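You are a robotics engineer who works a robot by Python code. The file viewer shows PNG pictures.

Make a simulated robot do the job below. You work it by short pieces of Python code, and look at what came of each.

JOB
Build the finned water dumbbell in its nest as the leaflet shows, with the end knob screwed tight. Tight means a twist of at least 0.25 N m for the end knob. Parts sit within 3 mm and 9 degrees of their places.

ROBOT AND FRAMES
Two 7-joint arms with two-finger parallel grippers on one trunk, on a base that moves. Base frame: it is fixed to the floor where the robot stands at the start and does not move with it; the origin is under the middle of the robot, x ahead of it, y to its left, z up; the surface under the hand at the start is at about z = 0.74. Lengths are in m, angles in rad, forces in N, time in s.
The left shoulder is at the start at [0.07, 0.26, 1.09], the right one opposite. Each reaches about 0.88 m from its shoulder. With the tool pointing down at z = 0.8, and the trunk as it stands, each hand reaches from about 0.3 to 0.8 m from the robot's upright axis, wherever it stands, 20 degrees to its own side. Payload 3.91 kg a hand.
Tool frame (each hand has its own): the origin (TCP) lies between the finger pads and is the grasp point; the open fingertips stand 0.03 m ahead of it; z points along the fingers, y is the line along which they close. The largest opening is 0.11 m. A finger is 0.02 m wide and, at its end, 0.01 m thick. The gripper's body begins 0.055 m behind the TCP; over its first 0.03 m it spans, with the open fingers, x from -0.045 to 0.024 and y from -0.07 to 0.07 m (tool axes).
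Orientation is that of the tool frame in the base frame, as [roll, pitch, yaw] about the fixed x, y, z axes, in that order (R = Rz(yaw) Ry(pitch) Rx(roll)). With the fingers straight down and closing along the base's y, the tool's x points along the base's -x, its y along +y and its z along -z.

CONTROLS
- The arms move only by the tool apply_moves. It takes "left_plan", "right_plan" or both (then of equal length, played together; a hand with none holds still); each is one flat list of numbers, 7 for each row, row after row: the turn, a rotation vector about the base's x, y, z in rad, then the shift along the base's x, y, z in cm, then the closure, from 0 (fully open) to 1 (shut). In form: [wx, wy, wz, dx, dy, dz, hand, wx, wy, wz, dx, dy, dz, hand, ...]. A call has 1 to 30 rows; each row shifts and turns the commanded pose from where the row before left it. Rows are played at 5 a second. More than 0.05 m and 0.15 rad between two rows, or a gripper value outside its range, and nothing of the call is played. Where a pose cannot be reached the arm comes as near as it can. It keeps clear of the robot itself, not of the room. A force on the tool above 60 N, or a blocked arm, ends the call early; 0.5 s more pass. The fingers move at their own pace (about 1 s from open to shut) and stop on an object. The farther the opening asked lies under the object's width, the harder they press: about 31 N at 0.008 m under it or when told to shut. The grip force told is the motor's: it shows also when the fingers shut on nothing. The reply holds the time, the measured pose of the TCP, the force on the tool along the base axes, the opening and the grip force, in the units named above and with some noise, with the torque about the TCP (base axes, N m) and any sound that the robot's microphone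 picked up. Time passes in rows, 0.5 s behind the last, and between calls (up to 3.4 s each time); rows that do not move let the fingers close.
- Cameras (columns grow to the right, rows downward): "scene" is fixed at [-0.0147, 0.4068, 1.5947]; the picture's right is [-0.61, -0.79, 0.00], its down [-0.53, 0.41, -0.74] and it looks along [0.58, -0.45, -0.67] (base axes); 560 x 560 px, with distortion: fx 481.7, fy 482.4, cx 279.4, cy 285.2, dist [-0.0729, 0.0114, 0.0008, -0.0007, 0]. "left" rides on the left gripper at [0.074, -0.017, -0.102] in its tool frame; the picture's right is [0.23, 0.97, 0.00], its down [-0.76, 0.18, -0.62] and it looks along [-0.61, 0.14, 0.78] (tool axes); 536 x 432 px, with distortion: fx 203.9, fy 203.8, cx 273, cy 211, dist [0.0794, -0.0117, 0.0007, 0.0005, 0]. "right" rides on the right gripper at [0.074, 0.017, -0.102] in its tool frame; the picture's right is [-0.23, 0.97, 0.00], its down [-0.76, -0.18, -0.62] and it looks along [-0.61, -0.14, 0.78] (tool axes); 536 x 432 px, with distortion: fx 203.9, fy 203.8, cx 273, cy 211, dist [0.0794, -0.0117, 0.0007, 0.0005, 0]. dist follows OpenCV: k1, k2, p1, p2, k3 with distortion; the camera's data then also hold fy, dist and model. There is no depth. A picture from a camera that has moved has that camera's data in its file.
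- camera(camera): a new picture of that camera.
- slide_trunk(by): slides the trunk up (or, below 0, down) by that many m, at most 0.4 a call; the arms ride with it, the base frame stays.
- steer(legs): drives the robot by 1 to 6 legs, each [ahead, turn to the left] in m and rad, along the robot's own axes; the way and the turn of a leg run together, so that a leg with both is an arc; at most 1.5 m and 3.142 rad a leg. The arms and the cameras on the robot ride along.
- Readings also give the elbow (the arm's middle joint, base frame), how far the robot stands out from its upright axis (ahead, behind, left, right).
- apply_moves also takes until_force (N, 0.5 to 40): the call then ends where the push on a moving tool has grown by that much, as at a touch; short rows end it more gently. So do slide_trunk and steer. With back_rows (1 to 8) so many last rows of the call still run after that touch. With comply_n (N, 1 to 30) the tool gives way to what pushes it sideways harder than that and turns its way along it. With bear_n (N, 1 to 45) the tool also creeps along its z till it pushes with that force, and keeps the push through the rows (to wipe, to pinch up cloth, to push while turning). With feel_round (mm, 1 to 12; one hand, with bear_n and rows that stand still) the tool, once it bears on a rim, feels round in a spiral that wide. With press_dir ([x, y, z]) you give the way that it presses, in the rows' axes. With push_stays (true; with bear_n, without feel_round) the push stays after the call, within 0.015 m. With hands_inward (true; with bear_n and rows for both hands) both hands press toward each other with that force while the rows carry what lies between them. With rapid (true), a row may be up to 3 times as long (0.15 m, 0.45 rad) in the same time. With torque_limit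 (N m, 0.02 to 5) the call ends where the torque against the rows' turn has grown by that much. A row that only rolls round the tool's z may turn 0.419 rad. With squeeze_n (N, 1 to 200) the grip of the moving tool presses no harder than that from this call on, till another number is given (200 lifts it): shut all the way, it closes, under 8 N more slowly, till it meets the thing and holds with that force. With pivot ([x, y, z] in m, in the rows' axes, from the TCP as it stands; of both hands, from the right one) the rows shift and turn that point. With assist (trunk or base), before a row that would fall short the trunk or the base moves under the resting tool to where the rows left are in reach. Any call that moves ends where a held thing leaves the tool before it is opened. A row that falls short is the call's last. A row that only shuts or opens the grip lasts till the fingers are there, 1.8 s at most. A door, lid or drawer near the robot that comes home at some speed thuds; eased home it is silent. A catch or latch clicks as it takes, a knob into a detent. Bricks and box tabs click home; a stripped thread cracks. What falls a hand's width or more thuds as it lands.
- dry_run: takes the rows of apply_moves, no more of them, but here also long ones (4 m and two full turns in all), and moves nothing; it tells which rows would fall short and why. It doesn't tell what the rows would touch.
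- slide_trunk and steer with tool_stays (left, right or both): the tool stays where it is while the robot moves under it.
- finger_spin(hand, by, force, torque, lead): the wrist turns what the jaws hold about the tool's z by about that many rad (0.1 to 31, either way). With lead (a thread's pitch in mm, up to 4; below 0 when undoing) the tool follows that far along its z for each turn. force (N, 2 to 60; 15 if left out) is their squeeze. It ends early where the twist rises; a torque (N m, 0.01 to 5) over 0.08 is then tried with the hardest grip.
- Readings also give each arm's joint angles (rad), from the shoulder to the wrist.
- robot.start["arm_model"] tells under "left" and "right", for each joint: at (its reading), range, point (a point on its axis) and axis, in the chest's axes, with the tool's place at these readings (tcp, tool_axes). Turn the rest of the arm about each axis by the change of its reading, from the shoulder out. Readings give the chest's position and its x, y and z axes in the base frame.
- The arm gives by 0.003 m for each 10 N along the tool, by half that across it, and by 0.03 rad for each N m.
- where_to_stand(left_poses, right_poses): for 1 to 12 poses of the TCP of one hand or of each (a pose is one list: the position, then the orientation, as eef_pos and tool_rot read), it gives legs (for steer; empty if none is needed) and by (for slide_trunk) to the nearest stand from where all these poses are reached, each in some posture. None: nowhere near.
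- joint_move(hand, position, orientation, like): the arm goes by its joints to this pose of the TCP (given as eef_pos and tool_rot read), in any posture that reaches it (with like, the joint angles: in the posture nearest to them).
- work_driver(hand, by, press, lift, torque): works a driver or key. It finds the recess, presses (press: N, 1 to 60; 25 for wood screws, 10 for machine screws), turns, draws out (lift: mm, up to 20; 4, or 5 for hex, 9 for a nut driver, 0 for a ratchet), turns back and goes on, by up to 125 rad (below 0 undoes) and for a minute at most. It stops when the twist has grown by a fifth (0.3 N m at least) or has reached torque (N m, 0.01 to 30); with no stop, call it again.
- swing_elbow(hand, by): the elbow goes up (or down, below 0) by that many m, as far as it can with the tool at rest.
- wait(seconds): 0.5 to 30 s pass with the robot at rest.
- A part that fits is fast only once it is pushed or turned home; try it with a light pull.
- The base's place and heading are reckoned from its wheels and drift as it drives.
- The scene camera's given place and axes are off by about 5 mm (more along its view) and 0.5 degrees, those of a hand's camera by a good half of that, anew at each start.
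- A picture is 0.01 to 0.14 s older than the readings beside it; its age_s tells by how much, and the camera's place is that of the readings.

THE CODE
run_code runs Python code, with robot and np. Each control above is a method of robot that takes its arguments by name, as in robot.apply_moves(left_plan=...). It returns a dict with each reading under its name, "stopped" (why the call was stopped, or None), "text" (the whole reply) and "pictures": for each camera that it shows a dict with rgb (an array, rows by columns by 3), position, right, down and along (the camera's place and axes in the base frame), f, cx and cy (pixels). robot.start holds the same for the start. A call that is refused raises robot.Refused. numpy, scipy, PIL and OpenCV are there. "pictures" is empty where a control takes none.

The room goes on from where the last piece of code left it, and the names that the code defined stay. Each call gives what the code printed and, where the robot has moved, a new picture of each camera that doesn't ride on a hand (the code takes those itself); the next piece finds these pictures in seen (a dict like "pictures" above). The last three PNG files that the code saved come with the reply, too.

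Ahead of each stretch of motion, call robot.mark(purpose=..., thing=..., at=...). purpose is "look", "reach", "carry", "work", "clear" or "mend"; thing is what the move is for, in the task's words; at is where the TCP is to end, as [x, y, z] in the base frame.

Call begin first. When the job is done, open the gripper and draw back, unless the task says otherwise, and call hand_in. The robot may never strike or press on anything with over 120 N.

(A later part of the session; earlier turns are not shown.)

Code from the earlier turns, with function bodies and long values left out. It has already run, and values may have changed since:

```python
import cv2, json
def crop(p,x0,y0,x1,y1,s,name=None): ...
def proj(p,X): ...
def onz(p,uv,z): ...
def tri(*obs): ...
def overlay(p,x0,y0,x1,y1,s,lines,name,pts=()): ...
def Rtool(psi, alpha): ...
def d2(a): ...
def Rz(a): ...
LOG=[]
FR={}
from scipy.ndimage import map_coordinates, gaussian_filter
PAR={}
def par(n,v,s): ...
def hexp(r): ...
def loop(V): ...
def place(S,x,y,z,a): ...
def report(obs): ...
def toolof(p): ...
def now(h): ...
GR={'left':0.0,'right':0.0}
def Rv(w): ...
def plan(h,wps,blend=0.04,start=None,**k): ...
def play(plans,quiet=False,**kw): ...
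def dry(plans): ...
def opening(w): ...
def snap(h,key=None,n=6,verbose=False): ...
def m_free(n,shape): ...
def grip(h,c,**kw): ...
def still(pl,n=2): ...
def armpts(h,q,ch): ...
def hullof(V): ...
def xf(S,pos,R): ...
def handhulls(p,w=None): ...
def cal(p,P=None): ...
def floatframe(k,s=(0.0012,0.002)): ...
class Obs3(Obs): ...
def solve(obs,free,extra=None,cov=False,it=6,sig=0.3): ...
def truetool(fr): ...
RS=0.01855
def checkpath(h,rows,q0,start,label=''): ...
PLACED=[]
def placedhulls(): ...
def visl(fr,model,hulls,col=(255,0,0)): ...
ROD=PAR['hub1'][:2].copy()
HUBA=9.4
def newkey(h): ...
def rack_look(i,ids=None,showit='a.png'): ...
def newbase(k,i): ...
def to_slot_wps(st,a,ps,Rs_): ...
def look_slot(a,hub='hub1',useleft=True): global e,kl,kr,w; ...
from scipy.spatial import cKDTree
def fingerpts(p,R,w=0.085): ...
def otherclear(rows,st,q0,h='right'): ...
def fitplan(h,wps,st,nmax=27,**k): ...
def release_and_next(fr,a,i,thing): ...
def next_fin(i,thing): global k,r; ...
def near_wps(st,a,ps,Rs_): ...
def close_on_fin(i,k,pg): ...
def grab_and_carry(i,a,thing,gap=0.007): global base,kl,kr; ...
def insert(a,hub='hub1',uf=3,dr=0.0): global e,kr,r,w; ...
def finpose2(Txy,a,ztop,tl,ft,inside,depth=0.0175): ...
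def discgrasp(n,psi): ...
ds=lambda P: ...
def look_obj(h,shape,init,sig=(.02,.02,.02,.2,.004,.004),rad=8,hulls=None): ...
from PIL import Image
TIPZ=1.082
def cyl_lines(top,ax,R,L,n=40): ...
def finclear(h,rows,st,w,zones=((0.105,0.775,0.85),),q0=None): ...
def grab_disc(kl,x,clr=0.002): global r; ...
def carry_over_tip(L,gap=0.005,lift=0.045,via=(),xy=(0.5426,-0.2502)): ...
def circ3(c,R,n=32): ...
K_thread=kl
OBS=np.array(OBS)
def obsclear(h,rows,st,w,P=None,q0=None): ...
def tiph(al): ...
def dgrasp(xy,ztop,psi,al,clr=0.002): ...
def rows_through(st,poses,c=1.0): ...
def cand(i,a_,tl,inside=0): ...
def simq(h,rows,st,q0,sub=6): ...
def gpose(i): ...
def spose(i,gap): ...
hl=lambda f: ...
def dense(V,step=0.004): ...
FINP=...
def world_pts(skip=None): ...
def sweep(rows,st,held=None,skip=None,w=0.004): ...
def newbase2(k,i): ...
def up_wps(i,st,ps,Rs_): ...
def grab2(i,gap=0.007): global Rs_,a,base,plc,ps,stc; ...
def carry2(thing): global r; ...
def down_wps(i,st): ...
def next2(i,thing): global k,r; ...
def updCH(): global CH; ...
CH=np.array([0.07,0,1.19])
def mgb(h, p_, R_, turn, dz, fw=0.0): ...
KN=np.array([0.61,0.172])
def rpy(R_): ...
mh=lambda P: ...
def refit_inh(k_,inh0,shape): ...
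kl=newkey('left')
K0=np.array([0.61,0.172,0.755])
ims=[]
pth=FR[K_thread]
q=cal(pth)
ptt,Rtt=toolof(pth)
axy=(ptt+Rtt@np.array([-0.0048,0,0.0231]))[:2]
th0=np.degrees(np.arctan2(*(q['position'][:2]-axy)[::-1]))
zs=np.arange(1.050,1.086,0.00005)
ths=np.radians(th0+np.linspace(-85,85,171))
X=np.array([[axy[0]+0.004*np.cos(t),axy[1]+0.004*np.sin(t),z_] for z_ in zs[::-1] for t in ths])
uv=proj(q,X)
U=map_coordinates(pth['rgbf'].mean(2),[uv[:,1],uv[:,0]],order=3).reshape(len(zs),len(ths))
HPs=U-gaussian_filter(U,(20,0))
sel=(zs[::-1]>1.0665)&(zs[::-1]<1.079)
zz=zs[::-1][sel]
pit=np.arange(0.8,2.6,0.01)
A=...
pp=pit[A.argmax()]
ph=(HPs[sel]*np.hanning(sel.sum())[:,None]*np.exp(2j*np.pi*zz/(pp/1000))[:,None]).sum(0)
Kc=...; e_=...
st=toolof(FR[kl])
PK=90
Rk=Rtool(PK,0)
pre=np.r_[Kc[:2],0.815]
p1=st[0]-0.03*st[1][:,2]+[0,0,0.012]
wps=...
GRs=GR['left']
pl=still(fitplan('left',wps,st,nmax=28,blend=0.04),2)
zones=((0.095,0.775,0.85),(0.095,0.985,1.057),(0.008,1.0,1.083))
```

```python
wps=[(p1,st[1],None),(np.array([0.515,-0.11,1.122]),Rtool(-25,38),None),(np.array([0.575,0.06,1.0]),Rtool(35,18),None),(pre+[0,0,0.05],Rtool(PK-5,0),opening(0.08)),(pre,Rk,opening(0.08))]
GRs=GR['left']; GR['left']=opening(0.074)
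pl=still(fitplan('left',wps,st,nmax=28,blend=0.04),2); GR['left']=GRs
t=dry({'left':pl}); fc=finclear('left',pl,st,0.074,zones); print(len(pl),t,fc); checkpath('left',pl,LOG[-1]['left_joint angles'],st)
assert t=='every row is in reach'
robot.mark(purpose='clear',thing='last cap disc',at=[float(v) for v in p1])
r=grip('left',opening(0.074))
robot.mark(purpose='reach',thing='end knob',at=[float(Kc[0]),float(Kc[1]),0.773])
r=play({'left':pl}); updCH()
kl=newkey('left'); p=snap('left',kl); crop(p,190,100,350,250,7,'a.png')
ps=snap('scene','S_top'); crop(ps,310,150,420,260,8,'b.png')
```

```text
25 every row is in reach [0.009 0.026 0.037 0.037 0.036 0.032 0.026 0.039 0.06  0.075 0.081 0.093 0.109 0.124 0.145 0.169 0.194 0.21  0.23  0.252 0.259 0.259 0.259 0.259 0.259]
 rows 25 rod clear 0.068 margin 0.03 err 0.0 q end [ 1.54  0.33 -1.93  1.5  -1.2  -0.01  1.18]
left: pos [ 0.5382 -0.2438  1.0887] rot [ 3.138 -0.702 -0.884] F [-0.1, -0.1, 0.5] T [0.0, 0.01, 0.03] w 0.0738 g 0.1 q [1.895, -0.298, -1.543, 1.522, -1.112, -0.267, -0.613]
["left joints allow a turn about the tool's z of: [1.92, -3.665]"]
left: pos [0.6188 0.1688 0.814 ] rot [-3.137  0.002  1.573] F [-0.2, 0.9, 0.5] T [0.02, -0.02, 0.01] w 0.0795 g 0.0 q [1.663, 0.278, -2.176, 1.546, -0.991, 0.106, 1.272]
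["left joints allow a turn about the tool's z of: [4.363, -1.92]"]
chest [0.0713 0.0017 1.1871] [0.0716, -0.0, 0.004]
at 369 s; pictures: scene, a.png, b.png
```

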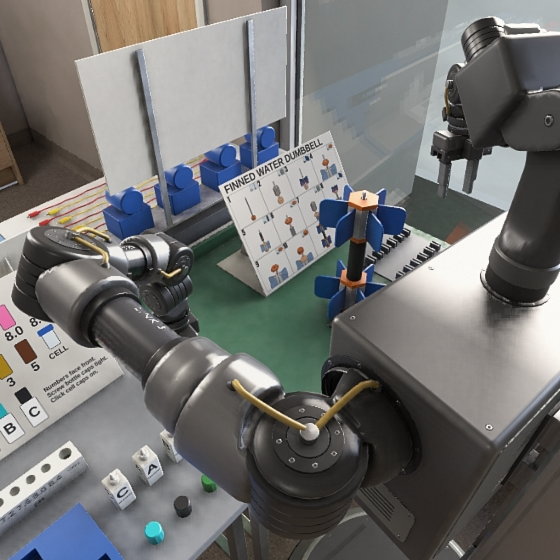

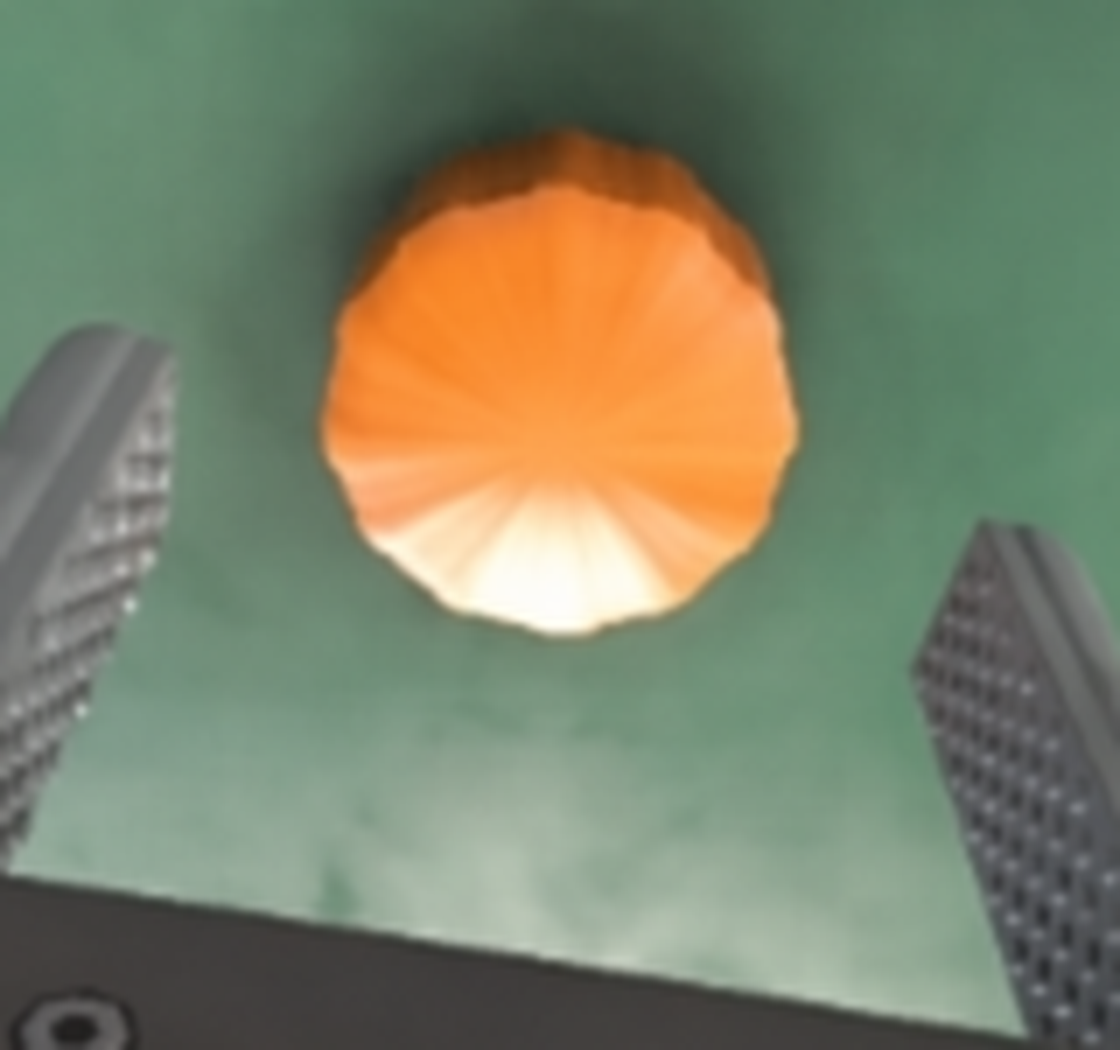

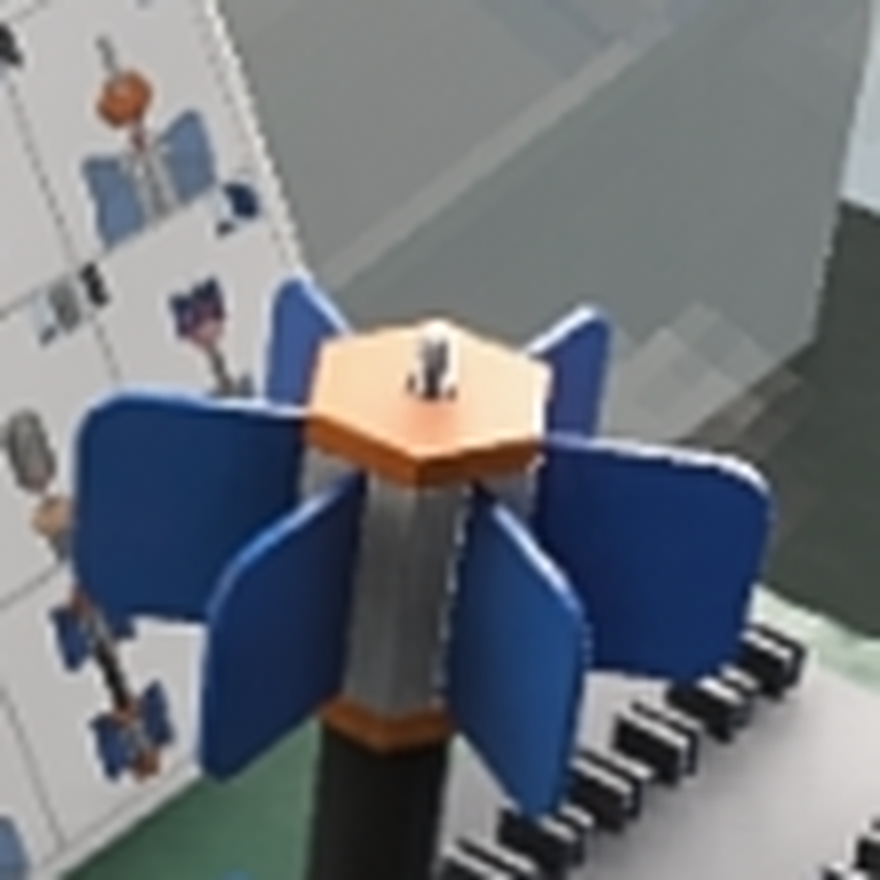

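```python
def knobring(g,z=0.0,n=72):
    t=np.arange(n)*2*np.pi/n; r_=g[0]+g[1]*np.cos(12*t); return np.c_[r_*np.cos(t),r_*np.sin(t),z+0*t]
def knobshape(g): return np.concatenate([loop(knobring(g)),loop(knobring(g,-g[2]))])
def m_knob(n): return lambda P:xf(knobshape(P['kg']),P[n][:3],Rv([P[n][4],P[n][5],0])@Rz(P[n][3]))
def knobhull(n): g=PAR['kg']; return [hullof(xf(np.vstack([knobring([g[0]-g[1]-0.0002,0,0],z_,24) for z_ in (-0.0001,-g[2])]),PAR[n][:3],Rz(PAR[n][3])))]
q=cal(p)
lob=np.array([[563,182],[690,222],[775,310],[800,430],[765,530],[680,605],[567,638],[455,610],[365,535],[322,432],[345,315],[445,212]])/7-0.5+[190,100]
for z_ in (0.757,0.760,0.763):
    L_=onz(q,lob,z_); c_=L_.mean(0); d_=L_-c_; ang=np.arctan2(d_[:,1],d_[:,0]); phi=np.angle(np.exp(12j*ang).mean())/12; print(z_,c_,np.linalg.norm(d_,axis=1).mean(),np.degrees(phi))
L_=onz(q,lob,0.760); c_=L_.mean(0)
par('kg',[0.0275,0.0005,0.021],np.array([.002,.0005,.004])); par('knob',[c_[0],c_[1],0.760,phi,0,0],np.array([.003,.003,.004,.1,.002,.002]))
frs=[kl,'L3','L11']; fl=[floatframe(f,(0.0008,0.001)) for f in frs[:2]]; FR['L11']['key']='L11'
obs=[Obs3(f,m_knob('knob'),(lambda f=f:knobhull('knob')+handhulls(FR[f])),thr=8,w=2,dil=False) for f in frs]
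ex=lambda P:np.array([(P['knob'][2]-P['kg'][2]-P['zt'][0])/0.0003])
for o,f in zip(obs[1:],frs[1:]): o.coarse(5)
for rad_ in (2,1.5,1.2,1.0):
    solve(obs,['knob','kg']+fl,extra=ex,it=3) if rad_<2 else None
    for o in obs: o.assoc(rad_)
solve(obs,['knob','kg']+fl,extra=ex,cov=True); report(obs); print(np.degrees(PAR['knob'][3]))
overlay(cal(FR[kl]),190,100,350,250,7,visl(kl,m_knob('knob'),knobhull('knob')),'a.png')
overlay(cal(FR['L11']),0,130,140,280,6,visl('L11',m_knob('knob'),knobhull('knob')),'b.png')
```

```text
0.757 [0.6172 0.1652 0.757 ] 0.028280940209784236 13.248885654419329
0.76 [0.6169 0.1666 0.76  ] 0.02774778731732359 13.248885654419345
0.763 [0.6167 0.168  0.763 ] 0.02721463442486295 13.248885654419329
knob [0.6176 0.1678 0.7596 0.2428 0.0005 0.0013] +- [0.0002 0.0002 0.0003 0.0043 0.0015 0.0018]
kg [0.0271 0.0005 0.02  ] +- [0.0001 0.     0.0001]
f_Lx930 [ 0.001   0.0016 -0.0004  0.0002 -0.0001  0.0002] +- [0.0002 0.0004 0.0004 0.001  0.001  0.001 ]
f_L3 [ 0.0013 -0.0012 -0.0015 -0.0006 -0.0004 -0.0002] +- [0.0003 0.0002 0.0005 0.001  0.001  0.001 ]
Lx930 n111 0.22 | L3 n49 0.14 | L11 n78 0.32
13.908730931110759
at 369 s; pictures: a.png, b.png
```

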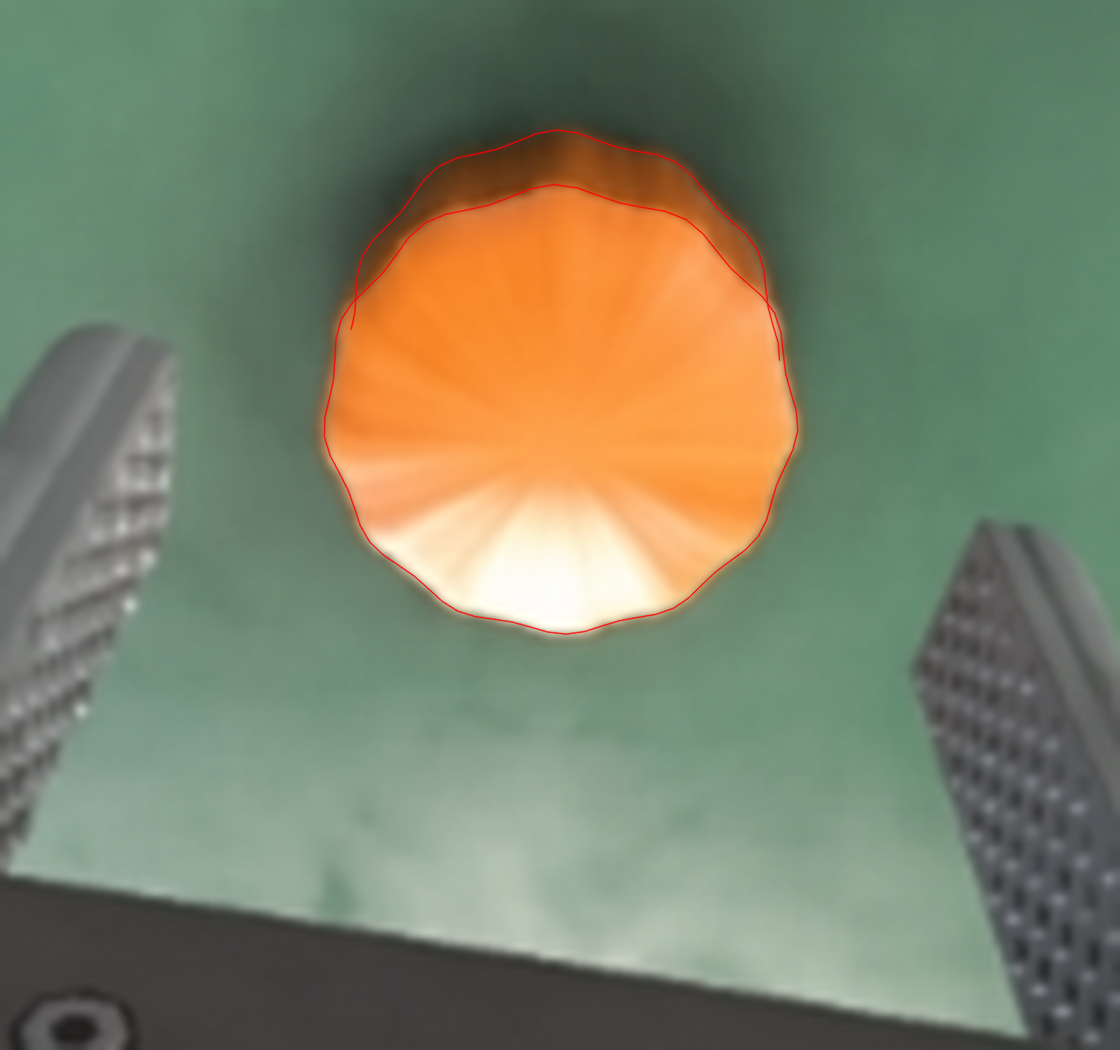

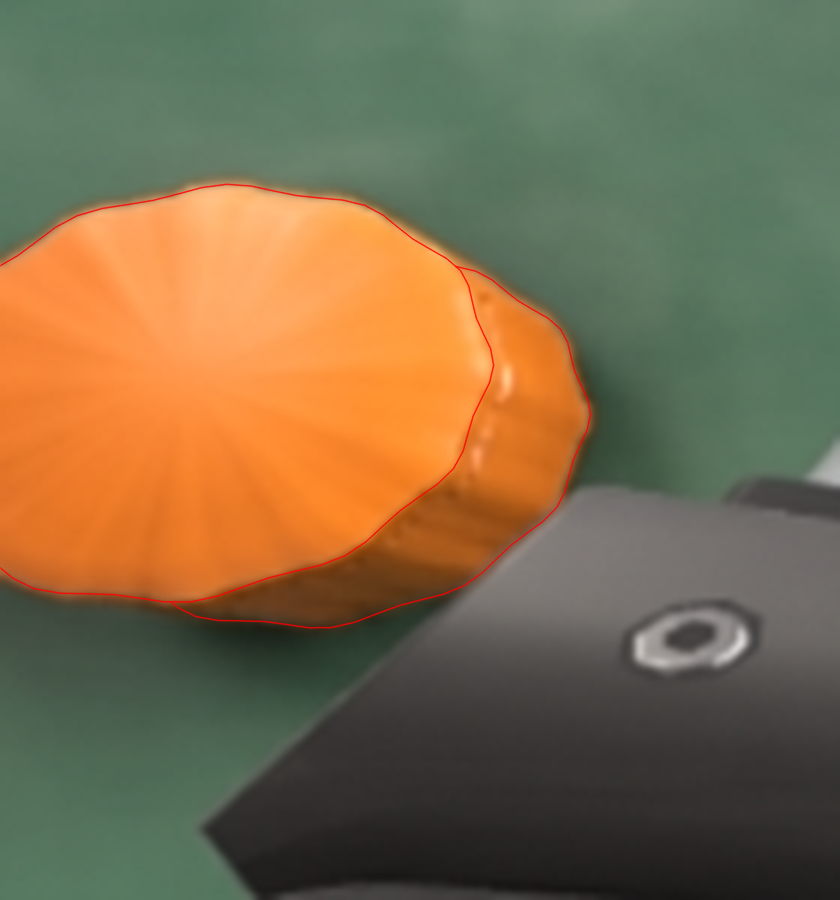

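```python
st=truetool(kl); PK=np.degrees(PAR['knob'][3])+75; Rk=Rtool(PK,0); g=np.r_[PAR['knob'][:2],PAR['zt'][0]+0.0335]; print(st[0],g,PK)
pl=still(plan('left',[(g+[0,0,0.02],Rk,None),(g,Rk,opening(0.068))],start=st,blend=0.005,v=0.011,ramp=2),1); print(len(pl))
r=play({'left':pl},until_force=3)
def knob_in_tool(k_,init,sig=(.004,.004,.004,.1,.003,.003)):
    par('knobh',init,np.array(sig))
    o=Obs3(k_,m_knob('knobh'),lambda:knobhull('knobh')+handhulls(FR[k_]),thr=8,w=2,dil=False); o.coarse(4)
    for rad_ in (1.5,1.2,1.0): solve([o],['knobh'],it=3); o.assoc(rad_)
    solve([o],['knobh'],cov=True); report([o]); x=PAR['knobh']; pt,Rt=toolof(FR[k_]); Ro=Rv([x[4],x[5],0])@Rz(x[3])
    overlay(cal(FR[k_]),200,110,350,250,7,visl(k_,m_knob('knobh'),knobhull('knobh')+handhulls(FR[k_])),'a.png')
    i_=(Rt.T@(x[:3]-pt),Rt.T@Ro); print('rim centre in tool',i_[0],'axis',i_[1][:,2]); return i_
kl=newkey('left'); snap('left',kl); ik_=knob_in_tool(kl,PAR['knob'])
```

```text
[0.619  0.1699 0.8136] [0.6176 0.1678 0.7728] 88.90873093111075
7
left: pos [0.6173 0.1669 0.7724] rot [-3.138  0.001  1.55 ] F [-0.1, -0.4, -1.0] T [-0.02, 0.01, 0.02] w 0.0675 g 0.1 q [1.58, 0.253, -2.196, 1.473, -0.951, 0.068, 1.218]
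["left joints allow a turn about the tool's z of: [4.363, -1.92]"]
knobh [0.6155 0.1664 0.7595 0.2435 0.002  0.0005] +- [0.     0.0001 0.0001 0.0061 0.002  0.0024]
Lx940 n202 0.26
rim centre in tool [ 0.0007 -0.0003  0.0126] axis [-0.0033 -0.0032 -1.    ]
at 372 s; pictures: scene, a.png
```

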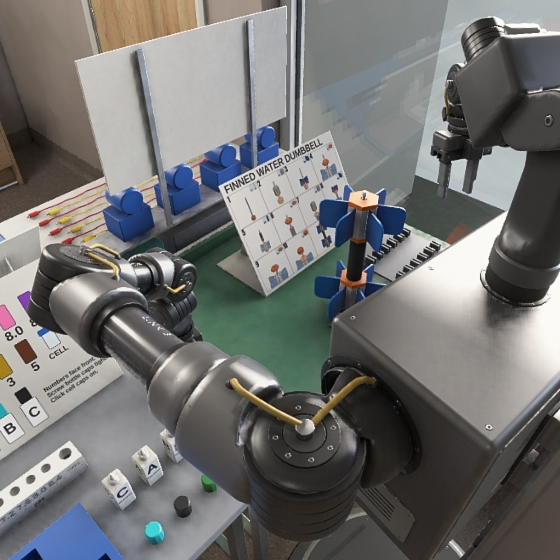

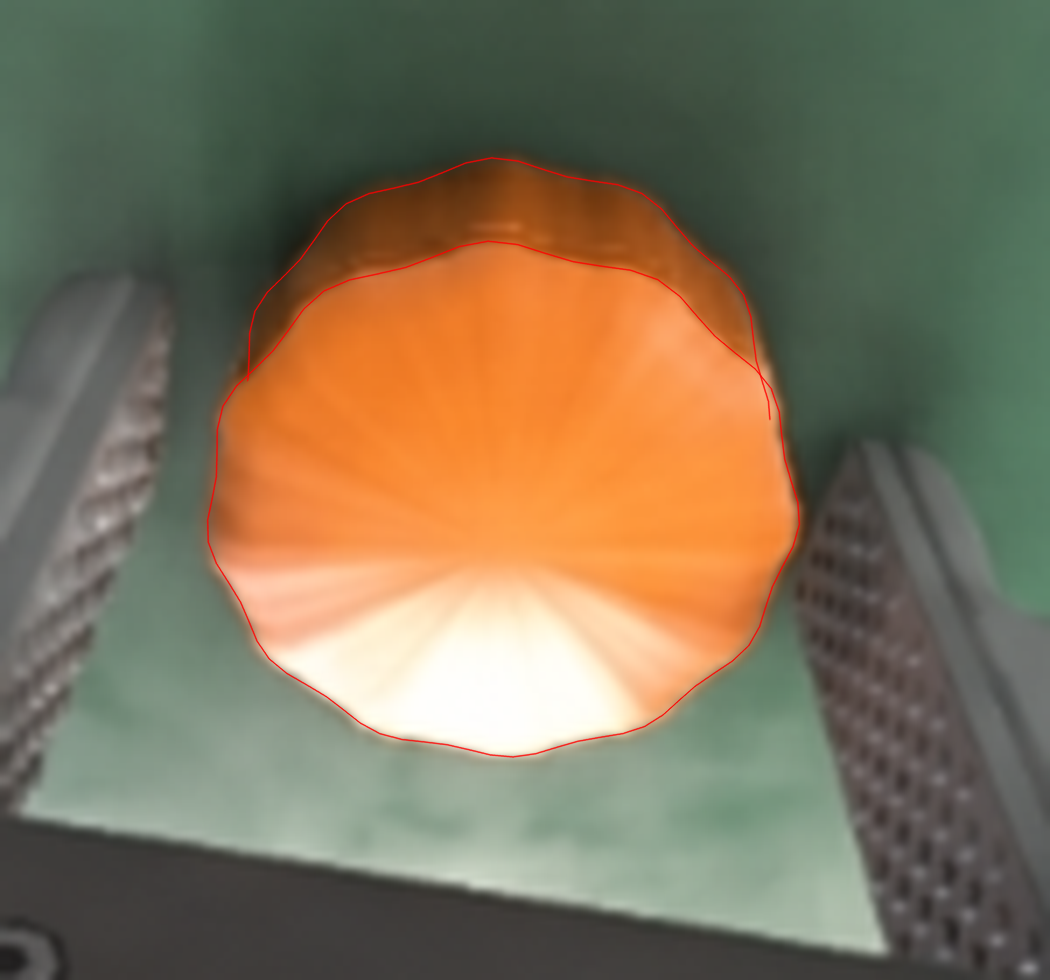

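```python
pt,Rt=toolof(FR[kl]); dv=Rt@np.array([ik_[0][0],0,0])*100
r=play({'left':np.array([np.r_[0,0,0,dv,GR['left']],np.r_[np.zeros(6),1.0]])})
kl=newkey('left'); snap('left',kl); inhK=knob_in_tool(kl,PAR['knobh']); kK=kl
TURN=-0.5; c0=np.array([0.0716,0,0])
def turned(p_,t_): return Rz(t_)@(np.array(p_)-c0)+c0
st=toolof(FR[kl])
# lift first, in the present stand, to a pose that the turn takes to 9 cm short of the rod
goal=np.r_[ROD+0.095*d2(62),1.135]; pL=turned(goal,-TURN); RL=Rtool(135,0)
wps=[(st[0]+[0,0,0.06],st[1],None),(pL,RL,None)]
pl=still(plan('left',wps,blend=0.04,start=st,v=0.033,ramp=4),1); print(pL,len(pl),dry({'left':pl}),obsclear('left',pl,st,0.056).min()); checkpath('left',pl,LOG[-1]['left_joint angles'],st)
qL=simq('left',pl,st,LOG[-1]['left_joint angles'],sub=2)[-1]; qRr=np.array(LOG[-1]['right_joint angles']); pr_,Rr_=now('right')
XL=np.vstack([armpts('left',qL,CH),fingerpts(pL,RL,0.056),circ3(pL+[0,0,-0.033],0.028)]); XR=np.vstack([armpts('right',qRr,CH),fingerpts(pr_,Rr_,0.053)])
W=np.vstack([xf(FINP,np.r_[ROD+RS*d2(a_),z_],Rz(np.radians(a_))) for a_,z_ in PLACED]+[circ3(np.r_[ROD,z_],0.033) for z_ in (1.06,1.067)]+[circ3(np.r_[ROD,1.083],0.005),OBS])
u,v=np.meshgrid(np.linspace(0,1,40),np.linspace(0,1,30)); u=u.ravel()[:,None]; v=v.ravel()[:,None]
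W=np.vstack([W,(1-v)*((1-u)*np.array([0.716,-0.12,0.74])+u*np.array([0.777,-0.53,0.74]))+v*((1-u)*np.array([0.87,-0.098,1.0])+u*np.array([0.93,-0.507,1.0]))]); TWd=cKDTree(W)
for t_ in np.linspace(0,-0.56,8):
    YL=(XL-c0)@Rz(t_).T+c0; YR=(XR-c0)@Rz(t_).T+c0; print(round(t_,2),TWd.query(YL)[0].min().round(3),TWd.query(YR)[0].min().round(3),YR[:,1].min().round(3))
print(LOG[-1]['stands out'])
```

```text
left: pos [0.618  0.1671 0.7722] rot [-3.136  0.001  1.55 ] F [-0.3, -0.2, 0.4] T [0.01, -0.01, -0.06] w 0.0528 g 31.2 q [1.578, 0.255, -2.194, 1.473, -0.951, 0.068, 1.215]
["left joints allow a turn about the tool's z of: [4.363, -1.92]"]
knobh [ 0.6167  0.1667  0.7605  0.2445  0.0036 -0.001 ] +- [0.     0.0001 0.0001 0.0061 0.002  0.0024]
Lx950 n164 0.26
rim centre in tool [-0.0005  0.      0.0124] axis [-0.0034 -0.0037 -1.    ]
[0.604  0.1009 1.135 ] 16 every row is in reach 0.11
 rows 16 rod clear 0.285 margin 0.03 err 0.0 q end [ 2.18  0.17 -1.87  1.51 -1.44  0.61  2.08]
0.0 0.238 0.07 -0.643
-0.08 0.201 0.107 -0.658
-0.16 0.164 0.146 -0.669
-0.24 0.128 0.186 -0.678
-0.32 0.095 0.222 -0.681
-0.4 0.067 0.259 -0.681
-0.48 0.049 0.296 -0.676
-0.56 0.035 0.334 -0.668
[0.603, 0.284, 0.411, 0.643]
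at 373 s; pictures: scene, a.png
```

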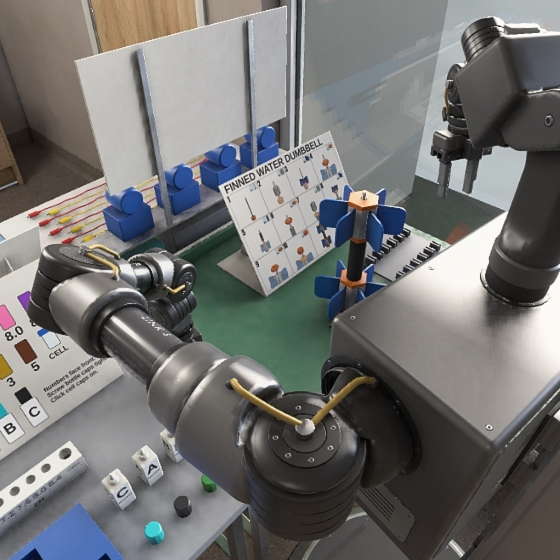

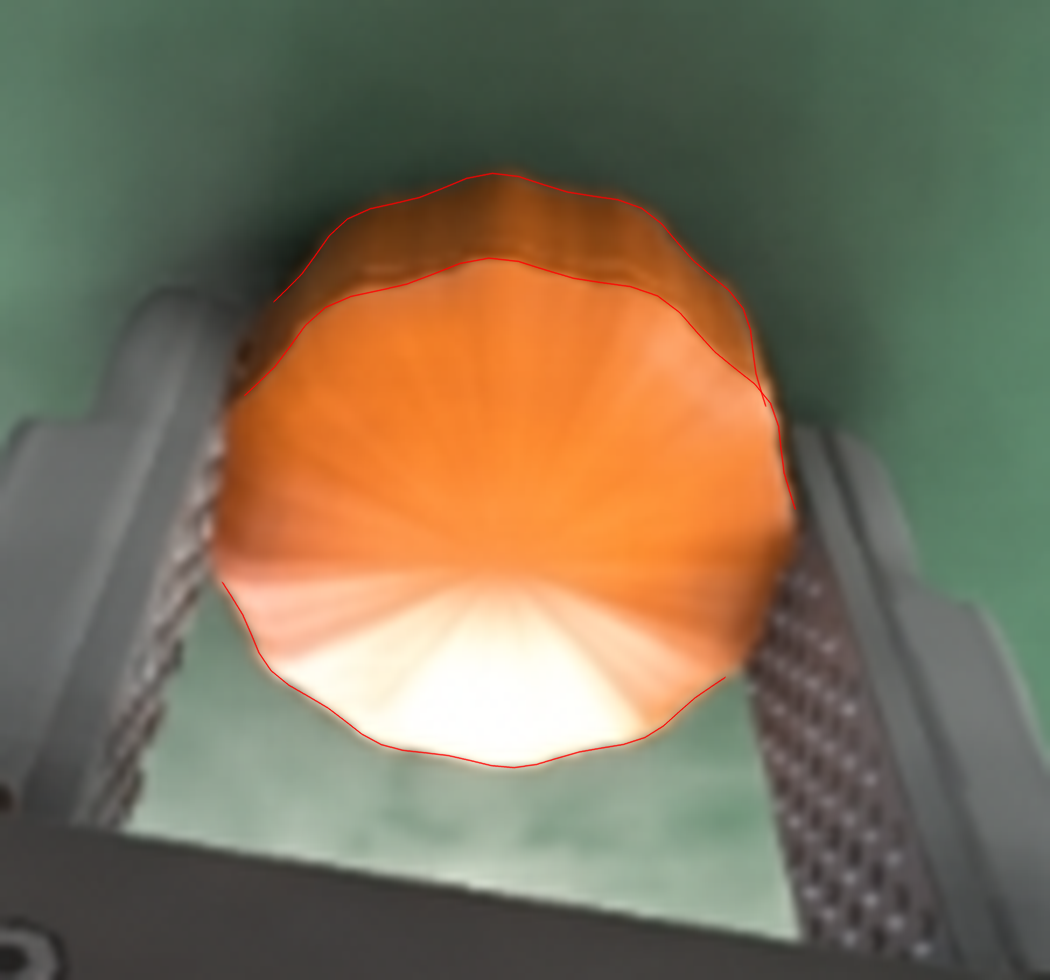

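```python
goal=np.r_[ROD+0.11*d2(48),1.132]; pL=turned(goal,-TURN); RL=Rtool(140,0)
wps=[(st[0]+[0,0,0.06],st[1],None),(pL,RL,None)]
pl=still(plan('left',wps,blend=0.04,start=st,v=0.033,ramp=4),0); t=dry({'left':pl}); print(pL,len(pl),t,obsclear('left',pl,st,0.056).min()); checkpath('left',pl,LOG[-1]['left_joint angles'],st)
pO=turned(np.r_[ROD,1.132],-TURN)
t2=dry({'left':np.vstack([pl,np.r_[0,0,0,(pO-pL)*100,1],[0,0,0,0,0,-3.5,1],[0,0,-2.2,0,0,0,1],[0,0,-2.2,0,0,0,1]])}); print(t2)
qL=simq('left',pl,st,LOG[-1]['left_joint angles'],sub=2)[-1]; XL=np.vstack([armpts('left',qL,CH),fingerpts(pL,RL,0.056),circ3(pL+[0,0,-0.033],0.028)])
print([TWd.query((XL-c0)@Rz(t_).T+c0)[0].min().round(3) for t_ in np.linspace(0,-0.56,8)])
assert t=='every row is in reach'
robot.mark(purpose='carry',thing='end knob',at=[float(ROD[0]),float(ROD[1]),1.113])
r=play({'left':pl})
kl=newkey('left'); snap('left',kl); crop(FR[kl],0,0,536,300,2,'a.png')
```

```text
[0.6304 0.1129 1.132 ] 14 every row is in reach 0.11
 rows 14 rod clear 0.297 margin 0.03 err 0.0 q end [ 2.17  0.15 -1.93  1.39 -1.44  0.63  2.05]
every row is in reach
[np.float64(0.255), np.float64(0.217), np.float64(0.18), np.float64(0.145), np.float64(0.107), np.float64(0.073), np.float64(0.046), np.float64(0.035)]
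left: pos [0.6314 0.112  1.1321] rot [3.138 0.006 2.444] F [0.2, 0.1, -0.6] T [-0.01, -0.02, 0.02] w 0.0528 g 31.3 q [2.265, 0.127, -2.126, 1.459, -1.206, 0.73, 2.147]
["left joints allow a turn about the tool's z of: [5.411, -0.873]"]
at 377 s; pictures: scene, a.png
```

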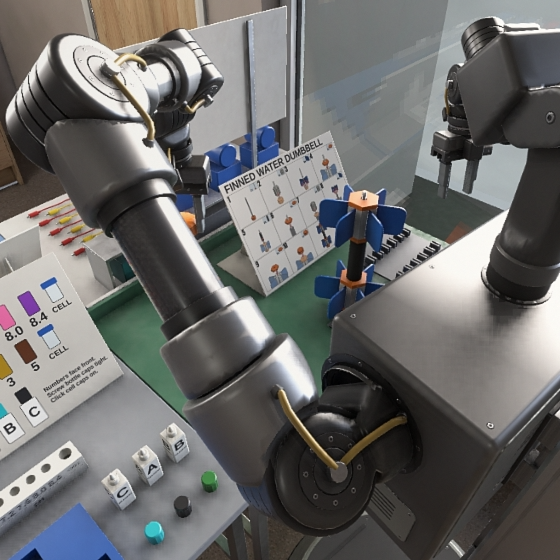

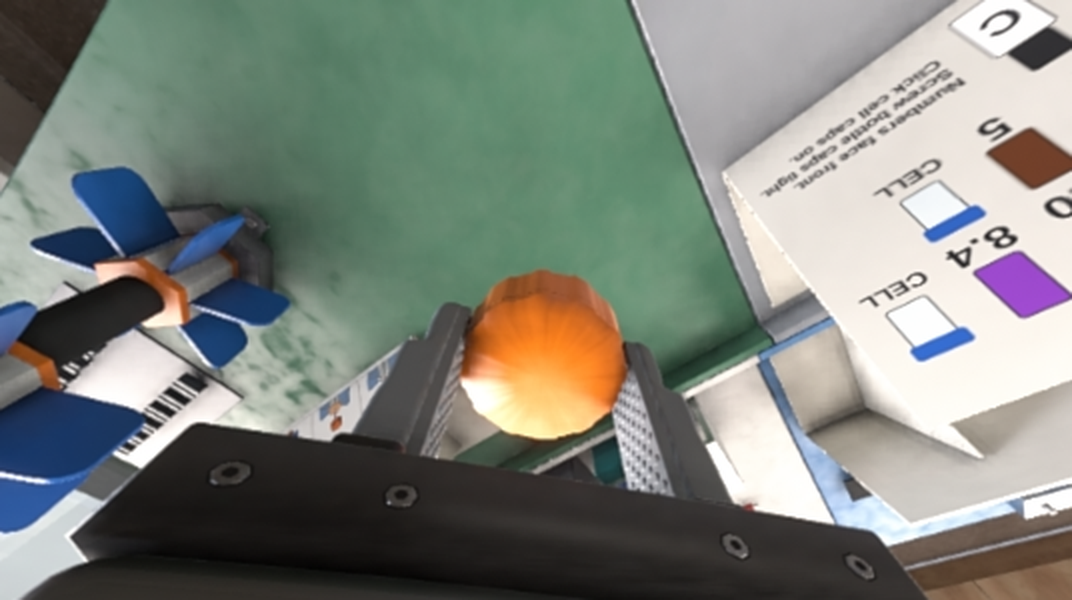

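```python
r=robot.steer(legs=[[0.0,TURN]]); LOG.append(r); print(r['text'])
kl=newkey('left'); p=snap('left',kl,verbose=True)
overlay(cal(p),60,60,360,260,4,[(circ3(np.r_[ROD,TIPZ],0.004),(0,255,0))]+[(s_,(255,0,0)) for s_ in m_free('tmp',ds)({**PAR,'tmp':np.r_[ROD,1.067,np.radians(HUBA),0,0]})],'a.png')
```

```text
clock: 378.5
left_eef_pos: [0.6193, -0.1688, 1.1324]
left_tool_rot: [3.141, 0.007, 1.944]
left_contact_force: [0.4, -0.5, -1.1]
left_torque: [0.03, 0.01, 0.02]
left_width: 0.0528
left_finger_force: 31.3
left_joint angles: [2.265, 0.127, -2.126, 1.457, -1.208, 0.73, 2.143]
left_elbow: [0.5317, 0.0712, 1.4216]
right_eef_pos: [0.1988, -0.5351, 1.0988]
right_tool_rot: [3.137, 0.142, -0.848]
right_contact_force: [0.2, -0.5, 0.0]
right_torque: [0.01, 0.03, 0.02]
right_width: 0.0504
right_finger_force: 0.0
right_joint angles: [2.63, 0.981, -2.388, 2.169, -1.431, 0.634, -0.243]
right_elbow: [-0.0212, -0.5907, 1.378]
trunk travel left (down, up): [-0.7, 0.24]
robot x, y, heading: [0.0744, -0.0017, -0.499]
stands out: [0.616, 0.284, 0.359, 0.643]
chest position: [0.0716, 0.0018, 1.1892]
chest axes: [[0.8781, -0.4785, -0.0006], [0.4785, 0.8781, -0.0007], [0.0009, 0.0003, 1.0]]
pictures 8
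at 379 s; pictures: scene, a.png
```

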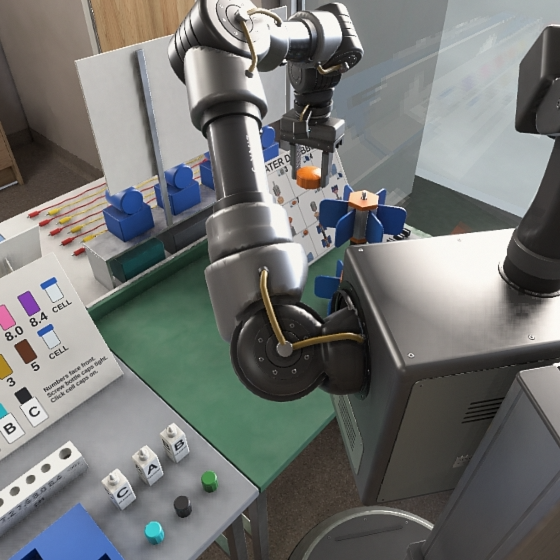

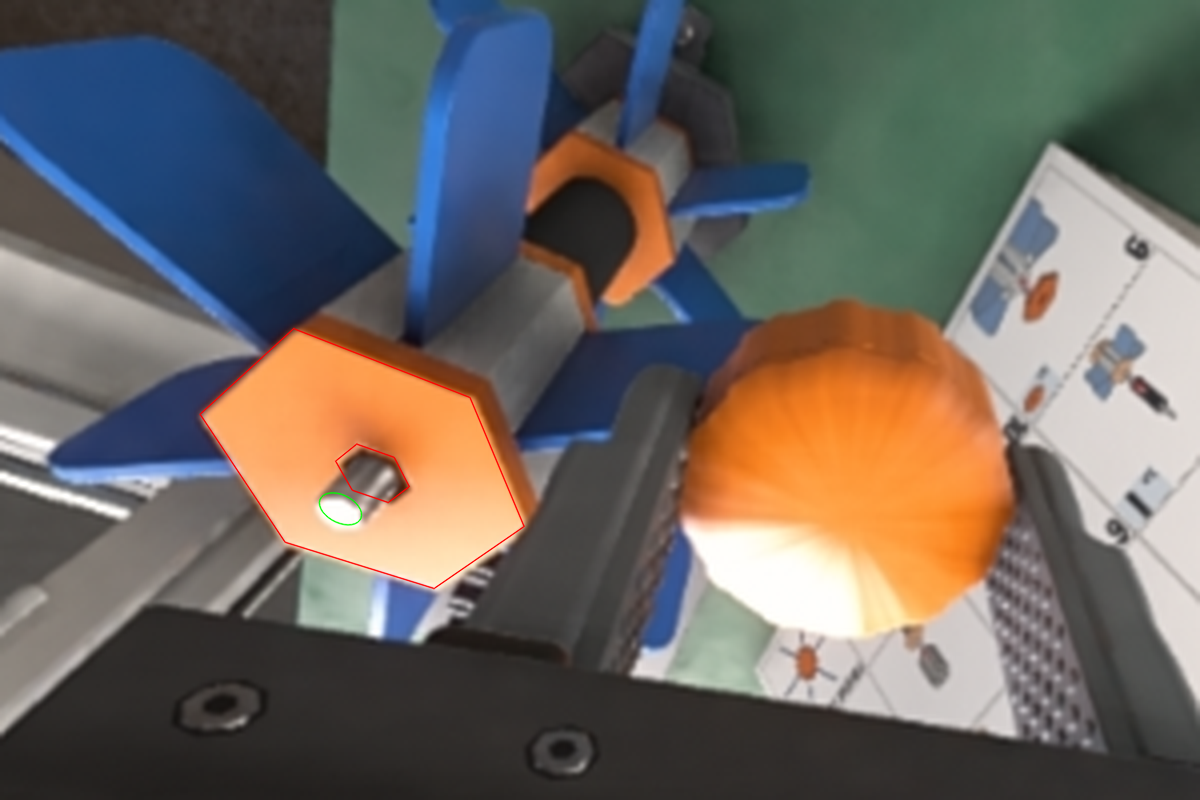

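```python
kT=kl
inhK=knob_in_tool(kT,np.r_[toolof(p)[0]+toolof(p)[1]@inhK[0],np.arctan2(*(toolof(p)[1]@inhK[1])[[1,0],0]),0,0],sig=(.003,.003,.003,.05,.01,.01))
def knobhull_h(fr):
    pt,Rt=toolof(FR[fr]); g=PAR['kg']; return [hullof(xf(np.vstack([knobring([g[0]+g[1]+0.0008,0,0],z_,24) for z_ in (0.001,-g[2]-0.001)]),pt+Rt@inhK[0],Rt@inhK[1]))]
def disc3(P):
    V=hexp(P['discg'][0]); V=np.c_[V[:,:2],np.zeros(6)]
    return np.concatenate([loop(V),loop(V-[0,0,0.010]),np.stack([V,V-[0,0,0.010]],1)])
def m_top(P): v=P['dtop']; return xf(disc3(P),v[:3],Rv([v[4],v[5],0])@Rz(v[3]))
def tophull(): v=PAR['dtop']; return [hullof(np.array([place(hexp(PAR['discg'][0]-0.0002),*v[:2],v[2]-dz,v[3]) for dz in (0.0001,0.08)]))]
par('dtop',[0.5425,-0.2506,1.067,np.radians(HUBA),0,0],np.array([.003,.003,.001,.04,.003,.003]))
o=Obs3(kT,m_top,lambda:tophull()+handhulls(FR[kT])+knobhull_h(kT)+[h_ for h_ in placedhulls()],thr=8,w=2,dil=False); o.coarse(3)
for rad_ in (1.5,1.2,1.0): solve([o],['dtop'],it=3); o.assoc(rad_)
solve([o],['dtop'],cov=True); report([o]); print(PAR['discg'],np.degrees(PAR['dtop'][3]))
overlay(cal(p),120,150,190,210,14,[(circ3(np.r_[PAR['dtop'][:2],PAR['dtop'][2]+0.015],0.004),(0,255,0))]+visl(kT,m_top,tophull()),'b.png')
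st=toolof(p); Rk=Rtool(np.degrees(np.arctan2(st[1][1,0],st[1][0,0])),0)
axis=Rk@inhK[1][:,2]; print('axis if tool vertical',axis)
pO=np.r_[PAR['dtop'][:2],TIPZ+0.020+0.007]-Rk@inhK[0]
pl=still(plan('left',[(pO+[0,0,0.008],Rk,None),(pO,Rk,None)],blend=0.012,start=st,v=0.02,ramp=3),2); t=dry({'left':pl}); print(len(pl),t,pO)
```

```text
knobh [ 0.6185 -0.1688  1.1213  0.6409  0.0088  0.002 ] +- [0.0001 0.0001 0.0001 0.0063 0.0031 0.0034]
Lx970 n159 0.30
rim centre in tool [-0.0004 -0.0001  0.0119] axis [-0.0114 -0.0023 -0.9999]
dtop [ 0.5439 -0.2489  1.0695  0.1632 -0.0016  0.0029] +- [0.0001 0.0002 0.0003 0.0031 0.0024 0.0024]
Lx970 n155 0.15
[0.0287 0.0066 0.0096] 9.348862547307457
axis if tool vertical [ 0.002  -0.0115  0.9999]
10 every row is in reach [ 0.5439 -0.2484  1.1209]
at 379 s; pictures: scene, a.png, b.png
```

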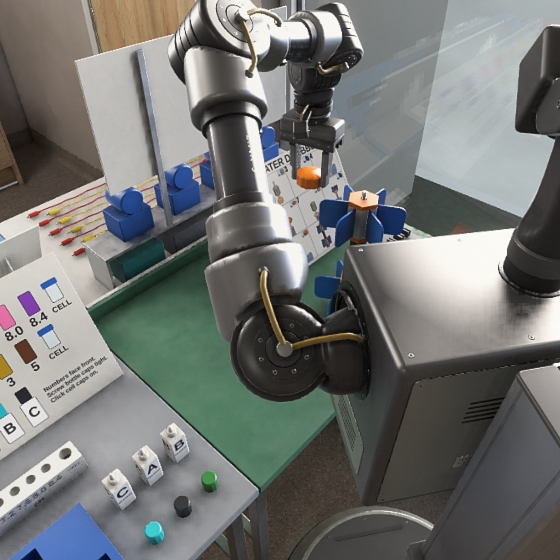

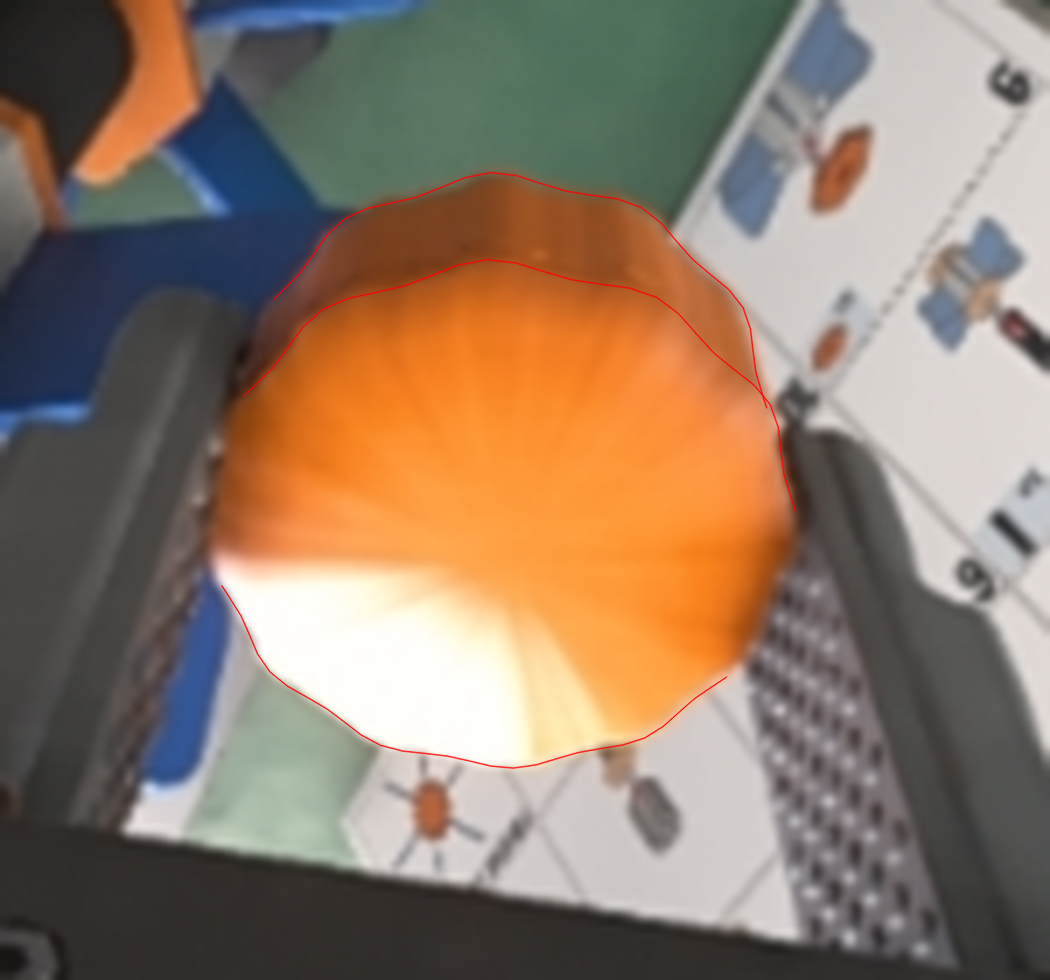

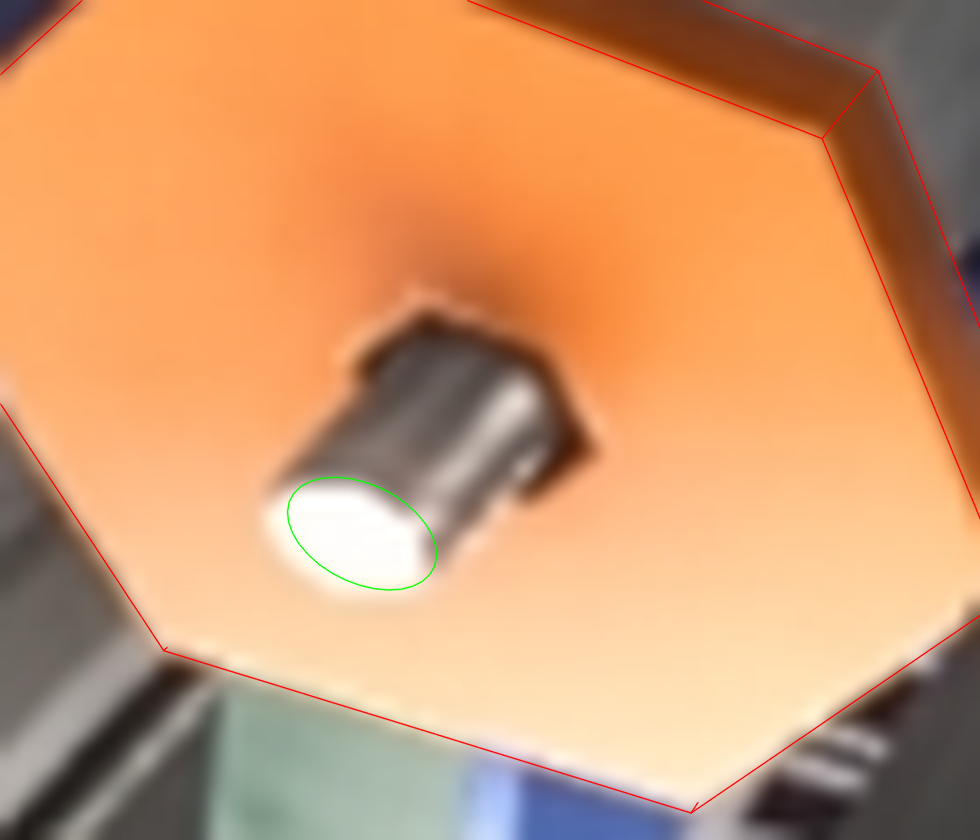

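```python
inhK=(np.array([-0.00045,0.0,0.0123]),Rv([0.0,0.003,0])@np.diag([1.,-1,-1])@Rz(np.arctan2(*(np.diag([1.,-1,-1])@inhK[1])[[1,0],0])))
pO=np.r_[0.5430,-0.2501,TIPZ+0.020+0.007]-Rk@inhK[0]
pl=still(plan('left',[(pO+[0,0,0.008],Rk,None),(pO,Rk,None)],blend=0.012,start=st,v=0.02,ramp=3),2)
r=play({'left':pl})
kl=newkey('left'); p=snap('left',kl); kH=kl; pt,Rt=toolof(p); print('knob rim centre',pt+Rt@inhK[0],'tool z',Rt[:,2])
overlay(cal(p),170,40,370,240,5,visl(kl,m_top,tophull()+knobhull_h(kl)),'a.png')
ps=snap('scene','S_hover'); crop(ps,310,130,420,240,8,'b.png')
```

```text
left: pos [ 0.5415 -0.2509  1.1199] rot [3.14  0.007 1.946] F [0.2, 0.1, -0.5] T [-0.02, -0.02, 0.02] w 0.0528 g 30.7 q [2.231, -0.075, -2.023, 1.384, -1.201, 0.733, 2.32]
["left joints allow a turn about the tool's z of: [5.76, -0.698]"]
knob rim centre [ 0.5408 -0.2509  1.1066] tool z [ 0.0026 -0.0032 -1.    ]
at 381 s; pictures: scene, a.png, b.png
```

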